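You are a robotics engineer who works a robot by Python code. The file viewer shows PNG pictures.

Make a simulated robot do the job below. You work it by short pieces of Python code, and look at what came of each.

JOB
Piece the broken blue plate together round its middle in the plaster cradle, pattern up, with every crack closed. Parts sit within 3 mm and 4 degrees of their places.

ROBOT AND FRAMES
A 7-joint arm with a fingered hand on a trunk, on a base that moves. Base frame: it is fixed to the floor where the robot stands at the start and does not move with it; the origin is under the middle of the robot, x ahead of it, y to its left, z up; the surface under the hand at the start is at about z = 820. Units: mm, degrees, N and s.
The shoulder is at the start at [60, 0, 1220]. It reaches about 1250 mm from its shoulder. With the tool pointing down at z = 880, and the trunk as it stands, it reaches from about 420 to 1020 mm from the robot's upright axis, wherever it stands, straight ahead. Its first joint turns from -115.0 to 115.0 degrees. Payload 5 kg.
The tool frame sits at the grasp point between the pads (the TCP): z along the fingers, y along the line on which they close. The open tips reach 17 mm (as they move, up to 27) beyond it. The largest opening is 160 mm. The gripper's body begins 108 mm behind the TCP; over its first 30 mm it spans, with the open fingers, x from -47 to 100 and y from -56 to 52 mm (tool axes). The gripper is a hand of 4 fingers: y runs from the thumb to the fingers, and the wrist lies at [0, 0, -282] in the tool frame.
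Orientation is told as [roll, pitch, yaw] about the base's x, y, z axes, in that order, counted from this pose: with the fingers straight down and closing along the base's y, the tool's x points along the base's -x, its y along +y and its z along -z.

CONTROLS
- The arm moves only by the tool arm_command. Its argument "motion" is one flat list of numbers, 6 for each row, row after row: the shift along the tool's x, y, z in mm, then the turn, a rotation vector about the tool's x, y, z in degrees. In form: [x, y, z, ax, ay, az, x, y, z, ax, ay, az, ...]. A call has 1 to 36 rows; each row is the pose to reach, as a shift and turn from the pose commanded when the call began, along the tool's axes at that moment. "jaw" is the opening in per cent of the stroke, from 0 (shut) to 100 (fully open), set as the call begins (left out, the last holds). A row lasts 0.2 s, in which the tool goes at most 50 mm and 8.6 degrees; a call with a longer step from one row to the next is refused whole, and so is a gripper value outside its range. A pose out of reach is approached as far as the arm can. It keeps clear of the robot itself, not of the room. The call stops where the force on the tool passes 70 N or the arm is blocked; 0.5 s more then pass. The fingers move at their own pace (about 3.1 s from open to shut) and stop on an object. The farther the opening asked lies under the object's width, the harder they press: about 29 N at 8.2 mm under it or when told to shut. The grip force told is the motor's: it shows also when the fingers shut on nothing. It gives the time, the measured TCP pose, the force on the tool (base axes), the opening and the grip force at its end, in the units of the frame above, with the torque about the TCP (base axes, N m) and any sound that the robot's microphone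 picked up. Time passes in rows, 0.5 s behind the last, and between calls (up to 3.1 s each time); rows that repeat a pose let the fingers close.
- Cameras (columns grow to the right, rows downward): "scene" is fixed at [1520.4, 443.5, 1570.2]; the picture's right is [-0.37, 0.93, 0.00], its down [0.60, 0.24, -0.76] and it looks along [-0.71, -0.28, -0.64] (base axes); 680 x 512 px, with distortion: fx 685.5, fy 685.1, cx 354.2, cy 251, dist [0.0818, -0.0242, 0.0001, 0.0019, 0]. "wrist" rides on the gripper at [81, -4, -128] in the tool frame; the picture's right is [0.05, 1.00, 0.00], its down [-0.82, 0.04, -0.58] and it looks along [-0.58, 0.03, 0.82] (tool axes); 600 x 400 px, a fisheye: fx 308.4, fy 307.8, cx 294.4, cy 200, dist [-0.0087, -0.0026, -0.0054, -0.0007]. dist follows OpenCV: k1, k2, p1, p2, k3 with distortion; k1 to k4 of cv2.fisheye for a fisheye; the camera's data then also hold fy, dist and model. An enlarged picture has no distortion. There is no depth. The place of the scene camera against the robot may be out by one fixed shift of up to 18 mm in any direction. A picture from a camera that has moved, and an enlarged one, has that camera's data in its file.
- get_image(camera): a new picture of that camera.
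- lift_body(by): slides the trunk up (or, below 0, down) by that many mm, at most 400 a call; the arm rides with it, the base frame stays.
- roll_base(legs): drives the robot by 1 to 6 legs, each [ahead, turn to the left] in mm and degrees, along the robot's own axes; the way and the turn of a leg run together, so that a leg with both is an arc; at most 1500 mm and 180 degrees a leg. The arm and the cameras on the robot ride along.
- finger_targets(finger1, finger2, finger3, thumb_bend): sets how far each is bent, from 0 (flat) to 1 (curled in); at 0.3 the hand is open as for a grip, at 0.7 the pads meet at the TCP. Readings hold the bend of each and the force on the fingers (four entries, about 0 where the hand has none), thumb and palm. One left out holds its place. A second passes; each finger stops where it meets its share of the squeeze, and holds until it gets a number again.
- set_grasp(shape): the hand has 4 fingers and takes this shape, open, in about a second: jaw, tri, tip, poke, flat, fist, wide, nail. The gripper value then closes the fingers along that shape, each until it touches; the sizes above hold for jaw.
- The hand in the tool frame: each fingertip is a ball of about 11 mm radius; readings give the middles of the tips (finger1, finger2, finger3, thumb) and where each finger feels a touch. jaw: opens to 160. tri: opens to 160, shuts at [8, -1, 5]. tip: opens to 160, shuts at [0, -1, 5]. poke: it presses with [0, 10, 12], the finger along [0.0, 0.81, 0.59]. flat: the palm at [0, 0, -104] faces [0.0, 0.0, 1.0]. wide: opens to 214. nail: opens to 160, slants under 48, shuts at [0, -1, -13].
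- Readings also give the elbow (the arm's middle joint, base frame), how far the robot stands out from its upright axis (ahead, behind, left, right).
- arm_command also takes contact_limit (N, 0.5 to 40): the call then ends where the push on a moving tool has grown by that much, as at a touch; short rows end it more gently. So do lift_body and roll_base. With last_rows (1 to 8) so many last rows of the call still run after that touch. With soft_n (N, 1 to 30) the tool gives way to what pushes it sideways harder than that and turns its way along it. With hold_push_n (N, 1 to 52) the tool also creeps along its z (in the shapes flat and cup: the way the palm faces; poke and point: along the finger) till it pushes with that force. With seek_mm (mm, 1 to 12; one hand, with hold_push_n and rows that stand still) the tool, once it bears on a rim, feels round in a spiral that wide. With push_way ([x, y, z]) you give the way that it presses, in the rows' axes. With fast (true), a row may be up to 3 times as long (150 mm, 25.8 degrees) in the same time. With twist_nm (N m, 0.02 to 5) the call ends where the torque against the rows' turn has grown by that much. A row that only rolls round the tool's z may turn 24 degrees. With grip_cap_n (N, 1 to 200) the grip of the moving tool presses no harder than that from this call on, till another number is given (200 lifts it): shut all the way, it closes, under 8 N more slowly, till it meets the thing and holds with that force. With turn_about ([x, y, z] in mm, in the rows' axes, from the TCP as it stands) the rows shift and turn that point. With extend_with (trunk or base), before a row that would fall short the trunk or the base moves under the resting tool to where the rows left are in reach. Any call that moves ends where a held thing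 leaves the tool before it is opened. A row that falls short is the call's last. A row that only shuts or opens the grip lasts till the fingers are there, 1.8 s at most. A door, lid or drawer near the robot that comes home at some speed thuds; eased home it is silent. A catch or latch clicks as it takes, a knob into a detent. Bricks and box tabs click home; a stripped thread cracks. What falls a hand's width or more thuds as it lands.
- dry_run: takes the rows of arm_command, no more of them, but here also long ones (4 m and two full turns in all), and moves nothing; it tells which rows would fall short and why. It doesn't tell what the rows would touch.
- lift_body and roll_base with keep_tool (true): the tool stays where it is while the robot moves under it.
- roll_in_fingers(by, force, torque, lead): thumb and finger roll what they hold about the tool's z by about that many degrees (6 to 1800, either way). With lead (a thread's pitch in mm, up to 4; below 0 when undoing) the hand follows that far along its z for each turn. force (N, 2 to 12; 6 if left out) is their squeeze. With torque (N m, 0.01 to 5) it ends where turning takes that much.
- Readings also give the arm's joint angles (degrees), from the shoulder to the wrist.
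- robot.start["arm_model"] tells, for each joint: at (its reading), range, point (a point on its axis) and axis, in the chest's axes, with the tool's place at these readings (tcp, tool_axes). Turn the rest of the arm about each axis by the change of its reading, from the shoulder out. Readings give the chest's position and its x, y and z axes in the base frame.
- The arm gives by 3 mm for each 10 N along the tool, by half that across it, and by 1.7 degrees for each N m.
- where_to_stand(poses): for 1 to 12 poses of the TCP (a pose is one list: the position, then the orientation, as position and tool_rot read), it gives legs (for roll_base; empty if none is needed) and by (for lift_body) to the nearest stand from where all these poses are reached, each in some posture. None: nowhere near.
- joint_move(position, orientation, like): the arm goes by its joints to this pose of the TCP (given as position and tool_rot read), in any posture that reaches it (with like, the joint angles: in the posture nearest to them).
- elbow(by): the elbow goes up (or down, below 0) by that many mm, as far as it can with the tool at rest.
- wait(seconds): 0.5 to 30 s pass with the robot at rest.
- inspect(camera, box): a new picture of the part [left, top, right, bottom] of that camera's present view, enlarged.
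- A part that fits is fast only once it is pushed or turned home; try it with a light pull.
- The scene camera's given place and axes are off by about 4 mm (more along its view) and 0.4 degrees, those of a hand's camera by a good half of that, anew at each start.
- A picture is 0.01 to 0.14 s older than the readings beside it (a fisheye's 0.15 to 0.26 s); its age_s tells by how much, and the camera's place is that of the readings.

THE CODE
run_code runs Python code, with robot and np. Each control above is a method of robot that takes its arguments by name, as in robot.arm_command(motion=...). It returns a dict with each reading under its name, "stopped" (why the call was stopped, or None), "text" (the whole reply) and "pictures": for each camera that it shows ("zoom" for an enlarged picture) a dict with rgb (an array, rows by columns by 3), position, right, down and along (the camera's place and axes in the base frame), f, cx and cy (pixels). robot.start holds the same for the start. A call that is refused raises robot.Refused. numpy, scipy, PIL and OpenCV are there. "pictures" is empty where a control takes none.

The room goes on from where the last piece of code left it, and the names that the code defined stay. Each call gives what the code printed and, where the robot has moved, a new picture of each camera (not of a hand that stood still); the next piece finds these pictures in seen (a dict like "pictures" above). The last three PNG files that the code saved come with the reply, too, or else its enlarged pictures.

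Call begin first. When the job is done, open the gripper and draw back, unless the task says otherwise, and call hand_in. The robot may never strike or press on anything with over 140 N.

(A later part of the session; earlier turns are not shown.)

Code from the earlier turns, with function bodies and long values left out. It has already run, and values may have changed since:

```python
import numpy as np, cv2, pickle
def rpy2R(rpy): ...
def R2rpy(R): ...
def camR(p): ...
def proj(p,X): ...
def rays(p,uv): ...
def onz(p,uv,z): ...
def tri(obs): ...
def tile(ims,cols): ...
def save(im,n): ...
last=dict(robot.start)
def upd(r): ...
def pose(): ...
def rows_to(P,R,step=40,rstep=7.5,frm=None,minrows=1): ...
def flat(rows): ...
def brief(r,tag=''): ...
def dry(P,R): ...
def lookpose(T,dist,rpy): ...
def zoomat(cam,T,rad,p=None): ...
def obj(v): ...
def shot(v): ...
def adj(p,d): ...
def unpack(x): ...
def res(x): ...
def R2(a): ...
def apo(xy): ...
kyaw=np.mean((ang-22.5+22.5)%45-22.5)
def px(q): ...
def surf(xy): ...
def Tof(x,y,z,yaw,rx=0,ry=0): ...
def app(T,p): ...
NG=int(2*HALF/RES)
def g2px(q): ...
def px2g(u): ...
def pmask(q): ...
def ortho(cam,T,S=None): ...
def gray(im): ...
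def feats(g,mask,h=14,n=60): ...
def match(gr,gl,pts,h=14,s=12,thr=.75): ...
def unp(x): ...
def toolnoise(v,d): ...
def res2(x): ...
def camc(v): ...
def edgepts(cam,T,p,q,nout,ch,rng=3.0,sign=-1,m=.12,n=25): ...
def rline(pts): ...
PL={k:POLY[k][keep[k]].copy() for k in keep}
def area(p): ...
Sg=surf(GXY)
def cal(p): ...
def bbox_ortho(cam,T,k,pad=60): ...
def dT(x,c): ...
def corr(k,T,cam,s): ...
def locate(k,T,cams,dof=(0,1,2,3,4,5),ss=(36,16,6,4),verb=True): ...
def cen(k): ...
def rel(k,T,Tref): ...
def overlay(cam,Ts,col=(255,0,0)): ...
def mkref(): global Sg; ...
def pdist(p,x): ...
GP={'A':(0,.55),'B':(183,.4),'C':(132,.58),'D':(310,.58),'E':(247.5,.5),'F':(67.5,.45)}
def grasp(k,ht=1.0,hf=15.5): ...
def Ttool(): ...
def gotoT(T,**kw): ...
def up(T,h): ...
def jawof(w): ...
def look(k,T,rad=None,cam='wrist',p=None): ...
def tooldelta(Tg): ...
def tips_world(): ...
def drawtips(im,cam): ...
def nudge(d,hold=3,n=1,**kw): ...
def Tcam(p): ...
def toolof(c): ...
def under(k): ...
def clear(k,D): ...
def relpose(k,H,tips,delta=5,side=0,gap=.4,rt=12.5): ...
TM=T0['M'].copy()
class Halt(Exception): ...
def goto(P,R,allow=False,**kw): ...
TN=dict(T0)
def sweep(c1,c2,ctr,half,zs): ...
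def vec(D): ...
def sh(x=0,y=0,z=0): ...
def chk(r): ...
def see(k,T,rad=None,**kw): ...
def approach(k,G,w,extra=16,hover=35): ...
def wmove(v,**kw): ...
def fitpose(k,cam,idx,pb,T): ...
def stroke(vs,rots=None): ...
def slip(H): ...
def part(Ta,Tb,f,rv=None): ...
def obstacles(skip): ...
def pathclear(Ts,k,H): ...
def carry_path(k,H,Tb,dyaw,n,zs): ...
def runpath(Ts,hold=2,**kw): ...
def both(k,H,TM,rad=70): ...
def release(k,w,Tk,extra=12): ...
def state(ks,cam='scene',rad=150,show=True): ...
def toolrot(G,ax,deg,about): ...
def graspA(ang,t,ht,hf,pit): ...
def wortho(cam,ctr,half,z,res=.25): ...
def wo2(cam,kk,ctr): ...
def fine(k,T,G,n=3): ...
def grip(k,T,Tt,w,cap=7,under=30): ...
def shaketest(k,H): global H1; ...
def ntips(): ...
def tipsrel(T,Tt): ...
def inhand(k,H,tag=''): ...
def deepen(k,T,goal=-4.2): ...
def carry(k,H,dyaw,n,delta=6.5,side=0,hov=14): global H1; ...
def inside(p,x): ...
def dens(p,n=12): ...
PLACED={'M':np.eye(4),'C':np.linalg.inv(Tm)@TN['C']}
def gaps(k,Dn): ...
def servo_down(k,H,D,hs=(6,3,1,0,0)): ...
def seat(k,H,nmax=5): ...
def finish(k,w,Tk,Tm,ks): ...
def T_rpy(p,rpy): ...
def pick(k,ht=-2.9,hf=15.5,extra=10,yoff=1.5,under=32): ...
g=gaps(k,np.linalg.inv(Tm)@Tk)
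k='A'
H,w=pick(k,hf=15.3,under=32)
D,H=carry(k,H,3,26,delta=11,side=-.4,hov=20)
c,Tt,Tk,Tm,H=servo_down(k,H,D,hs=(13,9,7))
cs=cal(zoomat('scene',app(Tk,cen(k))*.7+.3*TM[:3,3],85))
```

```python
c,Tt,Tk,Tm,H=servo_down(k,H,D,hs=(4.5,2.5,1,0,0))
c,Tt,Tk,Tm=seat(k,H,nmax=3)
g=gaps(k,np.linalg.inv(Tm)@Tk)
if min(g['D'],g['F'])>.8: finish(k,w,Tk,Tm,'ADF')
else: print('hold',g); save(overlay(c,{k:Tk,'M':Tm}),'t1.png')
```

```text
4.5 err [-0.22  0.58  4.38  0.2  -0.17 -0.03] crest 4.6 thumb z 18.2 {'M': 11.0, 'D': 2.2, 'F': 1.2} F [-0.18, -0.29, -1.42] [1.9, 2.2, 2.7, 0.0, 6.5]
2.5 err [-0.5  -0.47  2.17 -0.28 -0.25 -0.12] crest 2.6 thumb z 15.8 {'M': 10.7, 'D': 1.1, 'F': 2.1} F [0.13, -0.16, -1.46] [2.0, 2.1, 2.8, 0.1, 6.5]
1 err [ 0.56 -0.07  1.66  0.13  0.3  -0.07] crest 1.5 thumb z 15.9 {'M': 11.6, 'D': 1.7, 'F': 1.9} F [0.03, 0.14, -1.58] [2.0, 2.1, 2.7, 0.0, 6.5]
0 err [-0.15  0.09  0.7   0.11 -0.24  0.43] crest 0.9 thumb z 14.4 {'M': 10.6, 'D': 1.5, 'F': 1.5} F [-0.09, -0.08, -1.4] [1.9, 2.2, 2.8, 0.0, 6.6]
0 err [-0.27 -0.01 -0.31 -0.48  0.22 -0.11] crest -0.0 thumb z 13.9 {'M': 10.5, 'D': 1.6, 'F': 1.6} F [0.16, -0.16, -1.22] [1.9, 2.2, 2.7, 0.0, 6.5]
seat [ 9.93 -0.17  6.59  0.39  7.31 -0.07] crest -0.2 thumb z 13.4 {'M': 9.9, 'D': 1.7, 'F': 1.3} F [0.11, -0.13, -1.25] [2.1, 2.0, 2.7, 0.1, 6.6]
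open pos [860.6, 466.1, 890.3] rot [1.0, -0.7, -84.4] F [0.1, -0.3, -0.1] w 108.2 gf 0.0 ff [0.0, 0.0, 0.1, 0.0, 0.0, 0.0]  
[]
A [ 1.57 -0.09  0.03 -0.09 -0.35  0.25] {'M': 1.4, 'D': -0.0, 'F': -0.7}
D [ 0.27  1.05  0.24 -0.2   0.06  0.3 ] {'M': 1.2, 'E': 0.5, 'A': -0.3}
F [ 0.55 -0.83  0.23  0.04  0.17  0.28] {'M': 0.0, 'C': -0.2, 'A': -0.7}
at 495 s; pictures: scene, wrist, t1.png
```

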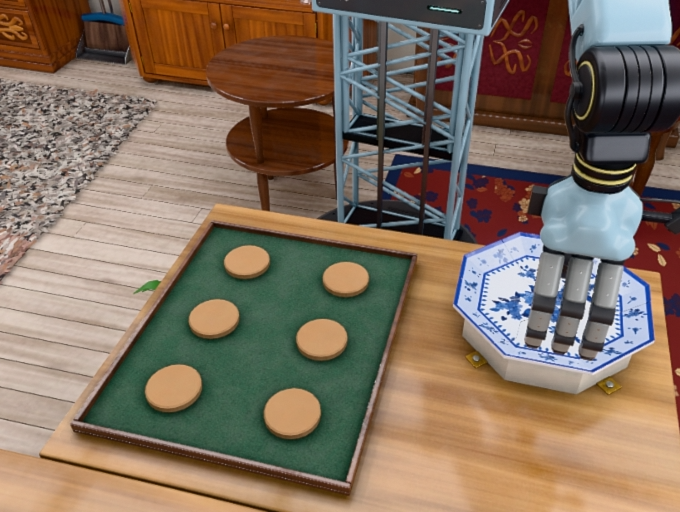

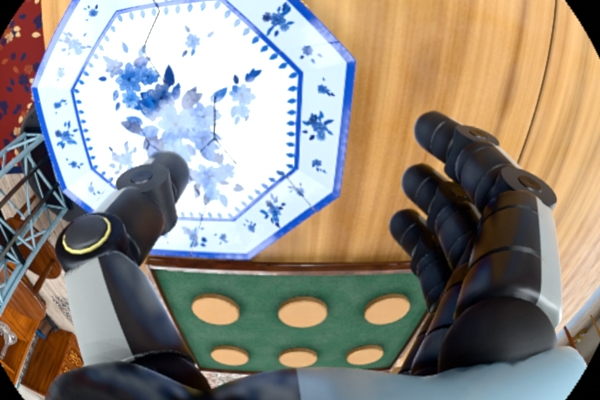

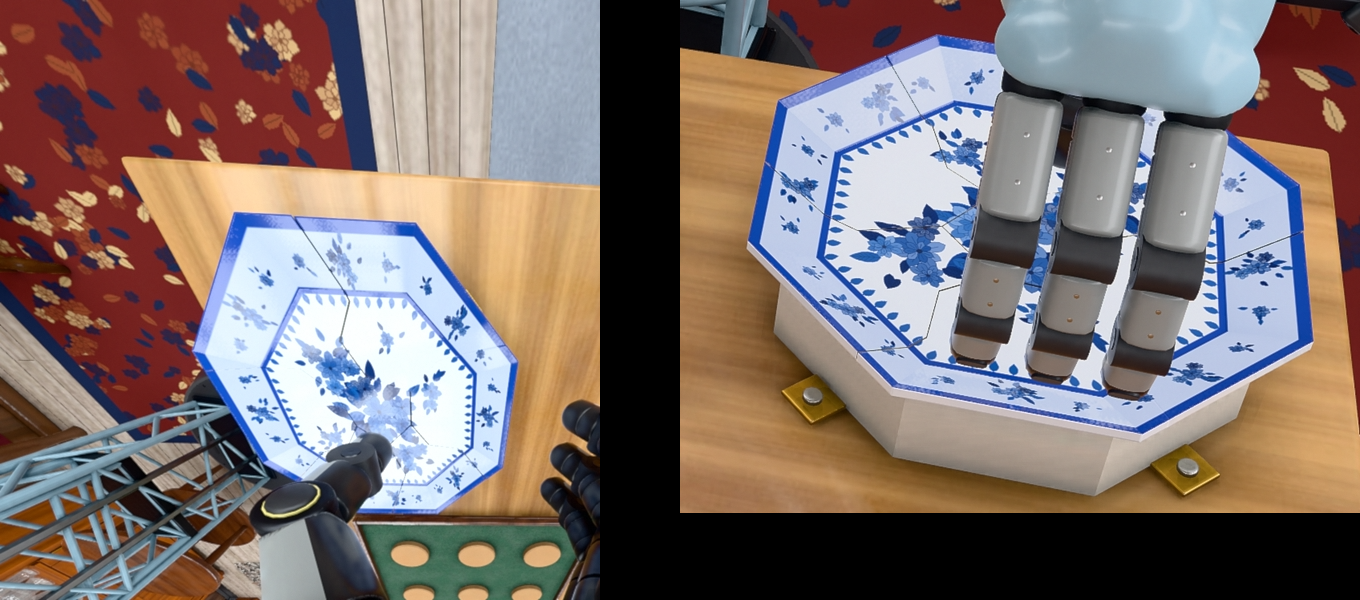

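```python
def survey():
    P,R=lookpose(TM[:3,3],330,[0,33,-120]); goto(P,R,hold=4,jaw=100,quiet=True)
    p=robot.get_image(camera='wrist')['pictures']['wrist']
    cm=look('M',TM,p=p); Tm=locate('M',TM,[cm],dof=(0,1,2,5),verb=False); comp=np.zeros((NG,NG,3),np.uint8)
    sM=look('M',TM,cam='scene'); Tms=locate('M',TM,[sM],dof=(0,1,2,5),verb=False)
    cw=cal(zoomat('wrist',TM[:3,3],140,p=p)); comp=ortho(cw,Tm,Sg)
    for kk in 'ABCDEF':
        cz=look(kk,Tm,p=p); T=locate(kk,Tm@PLACED[kk],[cz],verb=False); PLACED[kk]=np.linalg.inv(Tm)@T; TN[kk]=TM@PLACED[kk]
        m=cv2.dilate(pmask(PL[kk]),np.ones((25,25),np.uint8))>0; comp[m]=ortho(cz,Tm,Sg)[m]
        s_=look(kk,TM,cam='scene'); Ts=locate(kk,TN[kk],[s_],verb=False) 
        print(kk,'wrist',rel(kk,T,Tm),'scene',rel(kk,Ts,Tms) if Ts is not None and Tms is not None else None)
    save(comp,'t1.png')
survey()
```

```text
A wrist [ 1.55  0.11 -1.19 -0.05 -0.12  0.14] scene [-0.66  0.49 -1.66 -0.09 -0.34  0.16]
B wrist [-0.39  0.28 -0.19  0.19 -0.02 -0.05] scene [-0.01  0.33 -0.27  0.02  0.01 -0.06]
C wrist [-0.36 -0.06 -0.38  0.18  0.85  0.46] scene [-0.32  0.13 -0.1  -0.04  0.06  0.45]
D wrist [-0.09  0.76 -0.24 -0.19  0.2   0.27] scene [-0.35  0.13 -0.62 -0.04 -0.03  0.31]
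E wrist [-0.04  0.29 -0.74 -0.02  0.27  0.04] scene [ 1.02 -1.75 -2.02 -0.02 -0.12  0.07]
F wrist [ 0.54 -0.69 -0.53 -0.17  0.04  0.1 ] scene [ 0.4  -0.73 -0.    0.01 -0.05  0.16]
at 497 s; pictures: scene, wrist, t1.png
```

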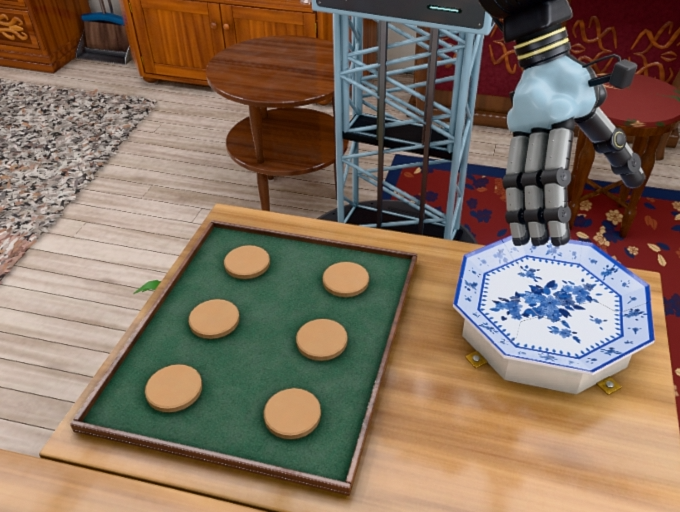

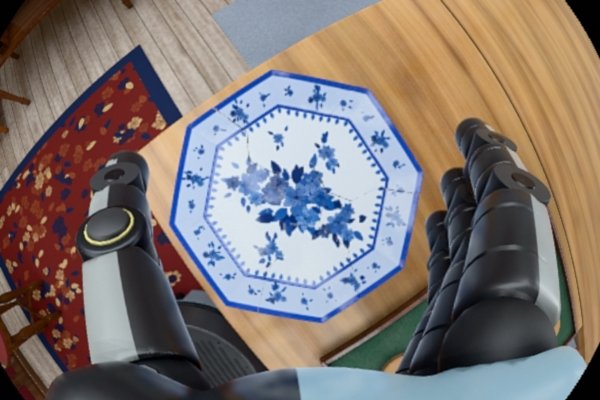

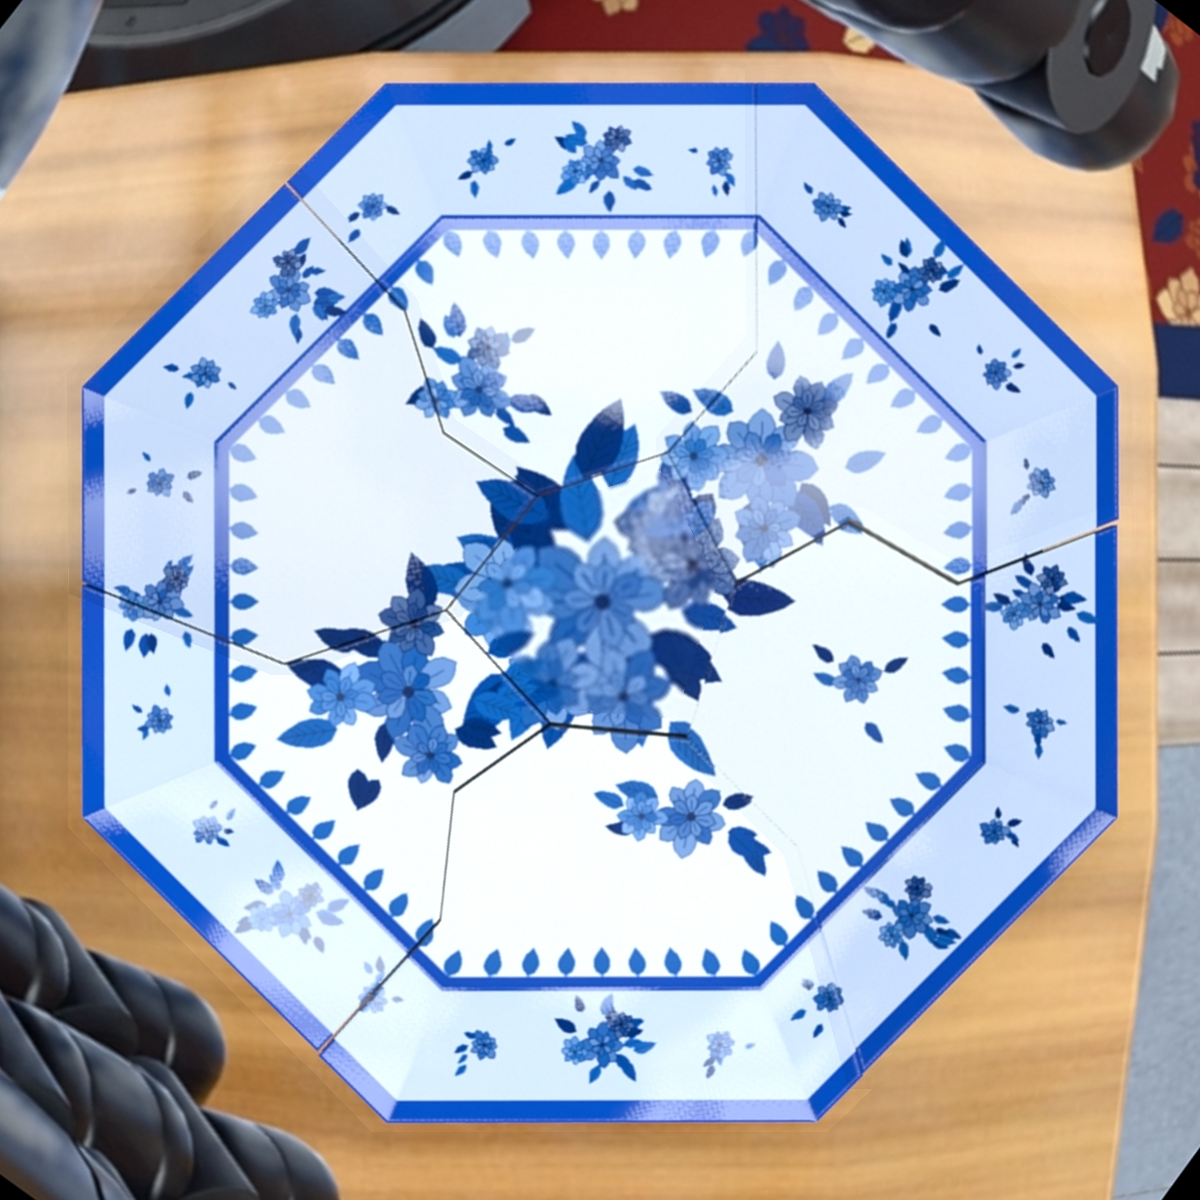

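```python
k='A'
R=rpy2R([-4,0,kyaw+2-90]); tipw=app(TM,[130.4+11+3,4,15]); Tp=np.eye(4); Tp[:3,:3]=R; Tp[:3,3]=tipw-R@[0,66,6]
gotoT(up(Tp,60),jaw=jawof(111),quiet=True); gotoT(up(Tp,20),step=12,hold=3,quiet=True)
Grel=np.linalg.inv(TM)@Tp
for h in (8,0,0):
    c,Tt,Tk,Tm=both(k,np.linalg.inv(Ttool())@TN[k],TM)
    d=vec(np.linalg.inv(Tt)@up(Tm@Grel,h)); chk(nudge(d,n=max(1,int(np.linalg.norm(d[:3])/3)),contact_limit=3))
c,Tt,Tk,Tm=both(k,np.linalg.inv(Ttool())@TN[k],TM); print(tipsrel(Tm,Tt),rel(k,Tk,Tm),last['bend'],last['finger forces'])
b0=0.5-(np.mean([t[1] for t in last['fingertips'][:3]])-50)/205
for i in range(1,12):
    r=upd(robot.finger_targets(finger2=float(b0+.006+.004*i)))
    c,Tt,Tk,Tm=both(k,np.linalg.inv(Ttool())@TN[k],TM); e=rel(k,Tk,Tm); print(i,r['fingertips'][1],r['finger forces'][:3],e)
    if r['finger forces'][1]>1.5 or e[2]>1.2: break
r=upd(robot.finger_targets(finger2=float(b0-.02)))
r=nudge(np.zeros(6),hold=4,jaw=85)
chk(wmove([0,0,20],n=4,hold=0)); gotoT(up(Ttool(),60),quiet=True)
survey()
```

```text
[[143.33  33.49  14.49]
 [144.63   3.52  14.42]
 [145.73 -26.46  14.36]
 [ 10.78  -0.96  25.89]] [ 1.2  -0.21 -0.32 -0.14 -0.23  0.11] [0.42, 0.42, 0.42, 0.42] [0.1, 0.0, 0.0, 0.0, 0.0, 0.0]
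1 [0.2, 65.1, 5.9] [0.1, 0.1, 0.0] [ 1.2  -0.19 -0.31 -0.14 -0.22  0.12]
2 [0.2, 65.1, 5.9] [0.1, 0.0, 0.0] [ 1.2  -0.19 -0.32 -0.14 -0.21  0.12]
3 [0.2, 65.1, 5.9] [0.1, 0.0, 0.1] [ 1.2  -0.2  -0.32 -0.14 -0.25  0.12]
4 [0.6, 63.3, 5.9] [0.1, 0.1, 0.0] [ 1.19 -0.2  -0.33 -0.14 -0.21  0.12]
5 [0.6, 63.3, 5.9] [0.0, 0.1, 0.1] [ 1.18 -0.2  -0.33 -0.15 -0.21  0.12]
6 [0.0, 60.2, 5.5] [0.0, 1.5, 0.0] [ 0.07 -0.34 -0.68 -0.12  0.04  0.08]
7 [0.7, 61.7, 4.9] [0.1, 0.6, 0.1] [-0.06 -0.28 -0.64 -0.1   0.05  0.13]
8 [0.0, 60.3, 6.0] [0.0, 1.1, 0.0] [-0.05 -0.26 -0.59 -0.11  0.04  0.14]
9 [0.2, 59.7, 6.3] [0.1, 2.5, 0.1] [-0.12 -0.3  -0.72 -0.12  0.01  0.14]
A wrist [ 0.25 -0.02 -0.91  0.01  0.18  0.14] scene [-1.88  0.41 -1.93 -0.06 -0.05  0.15]
B wrist [-0.35  0.33 -0.24  0.05  0.06 -0.08] scene [-0.04  0.34 -0.25  0.03  0.02 -0.06]
C wrist [-0.35 -0.04 -0.17  0.02  0.92  0.47] scene [-0.36  0.09 -0.05 -0.04  0.06  0.45]
D wrist [-0.1   0.58  0.02 -0.01  0.2   0.25] scene [-0.4   0.01 -0.6  -0.04 -0.03  0.29]
E wrist [ 0.02  0.37 -0.68  0.07  0.38  0.04] scene [ 1.01 -1.73 -1.99 -0.02 -0.11  0.07]
F wrist [ 0.47 -0.05 -0.1  -0.23 -0.06 -0.16] scene [ 0.39 -0.07 -0.    0.02 -0.04 -0.11]
at 521 s; pictures: scene, wrist, t1.png
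```

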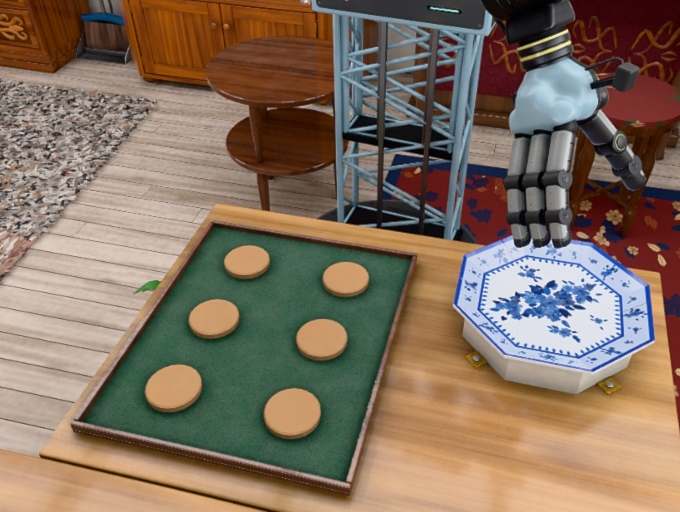

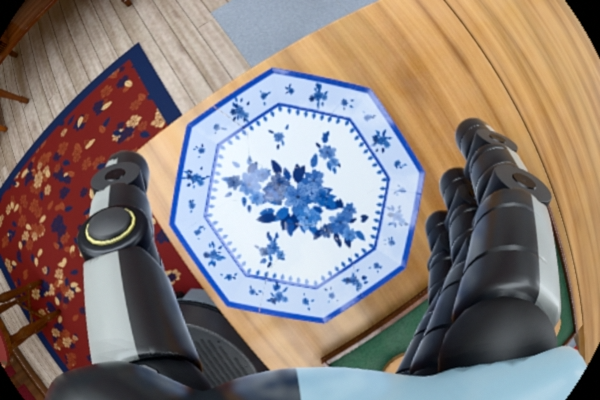

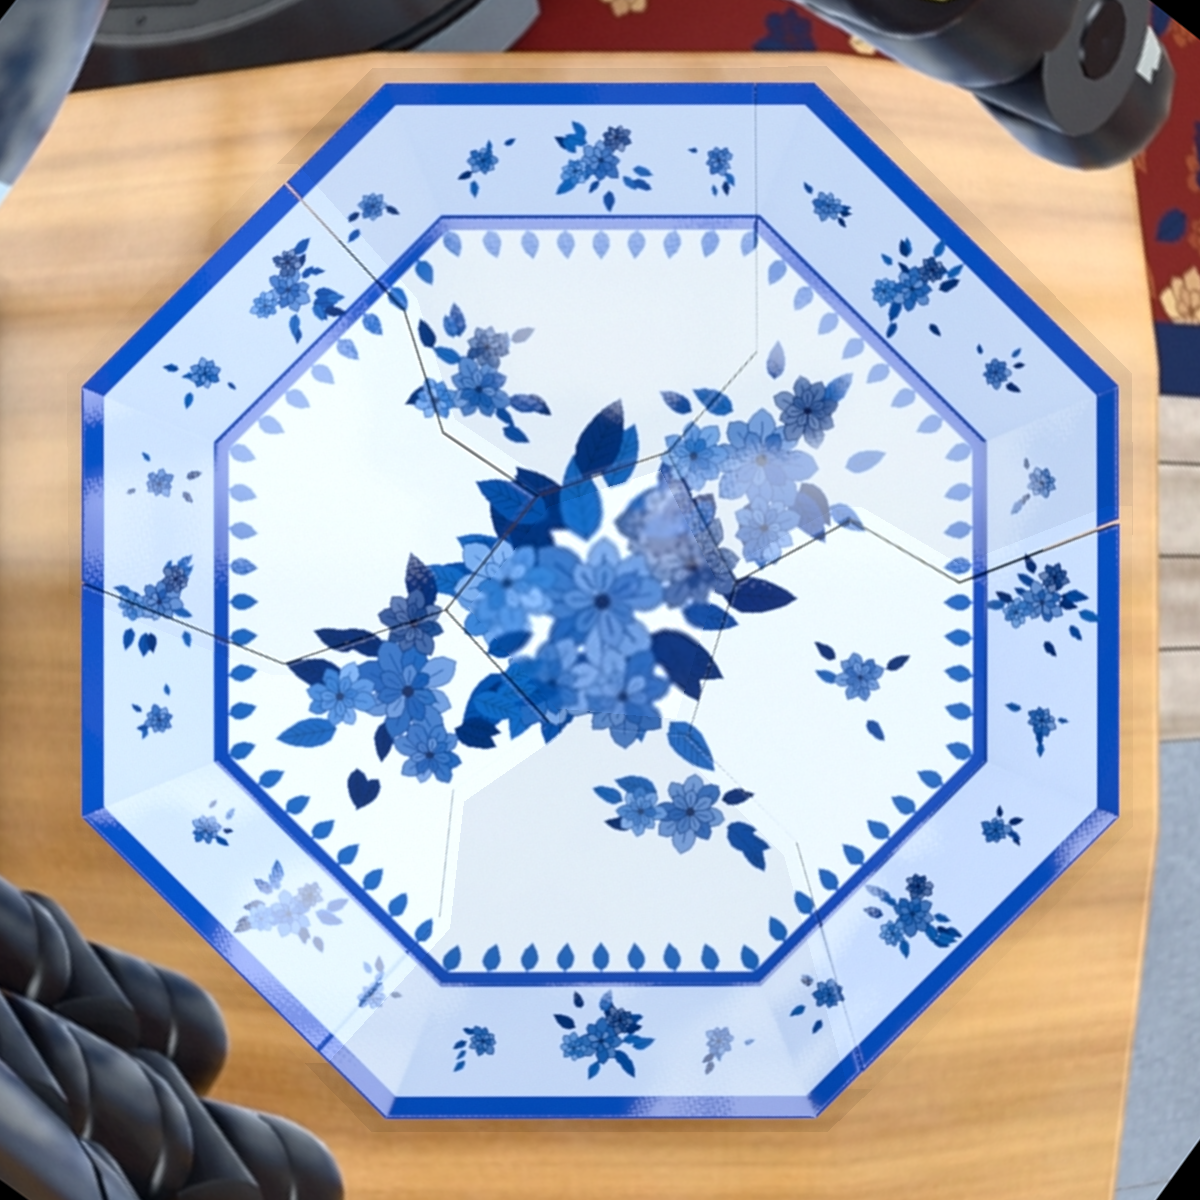

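```python
gotoT(up(Ttool(),40),quiet=True)
gotoT(T_rpy([720,200,1100],[0,0,-40]),hold=3,jaw=100)
r=upd(robot.wait(seconds=5)); brief(r)
cs=cal(zoomat('scene',TM[:3,3],125)); sM=look('M',TM,cam='scene'); Tms=locate('M',TM,[sM],dof=(0,1,2,5),verb=False); print('M',rel('M',Tms,TM))
for kk in 'ABCDEF':
    T=locate(kk,Tms,[look(kk,TM,cam='scene')],dof=(0,1,5),verb=False); print(kk,rel(kk,T,Tms))
save(cs['rgb'],'t1.png')
```

```text
pos [719.2, 199.1, 1100.7] rot [-0.1, 0.1, -39.5] F [-0.2, 0.0, -1.3] w 159.7 gf 0.0 ff [0.1, 0.0, 0.0, 0.0, 0.0, 0.0]  
 pos [719.4, 199.3, 1100.6] rot [-0.2, 0.1, -39.7] F [0.9, 0.2, -0.5] w 159.7 gf 0.0 ff [0.0, 0.0, 0.0, 0.1, 0.1, 0.0]  
M [ 0.1  -0.02  0.09  0.    0.    0.04]
A [-0.07 -0.02  0.    0.    0.    0.13]
B [-0.32  0.4   0.    0.    0.   -0.06]
C [-0.41  0.06  0.    0.    0.    0.45]
D [-0.11  0.56  0.    0.    0.    0.29]
E [-0.04  0.29  0.    0.    0.    0.06]
F [ 0.38 -0.07  0.    0.    0.   -0.1 ]
at 530 s; pictures: scene, wrist, t1.png
```

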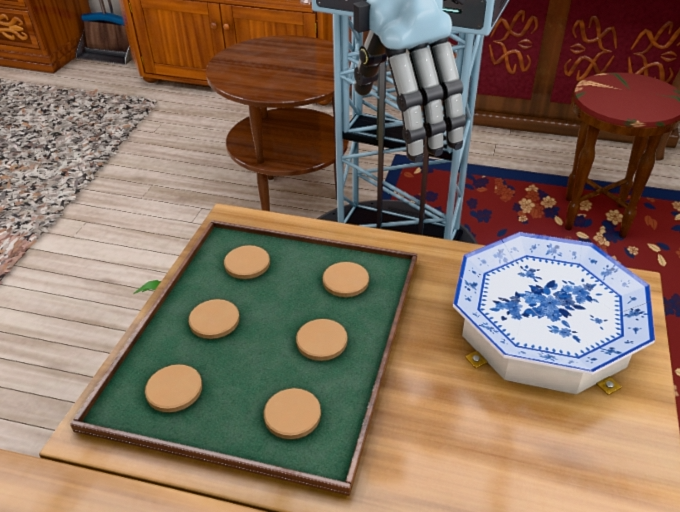

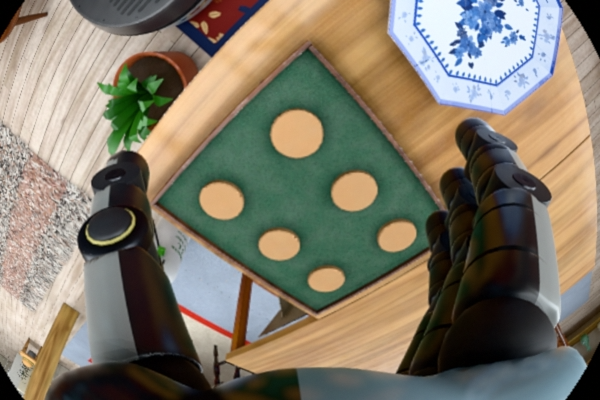

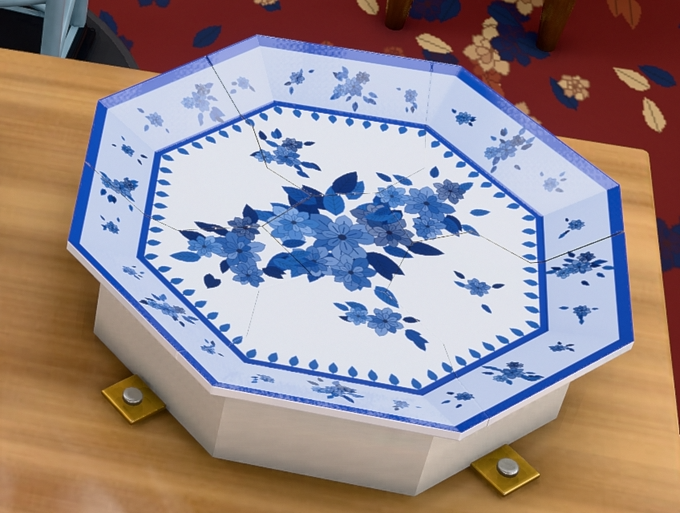

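Request:
hand_in()

```text
Handed in.
```

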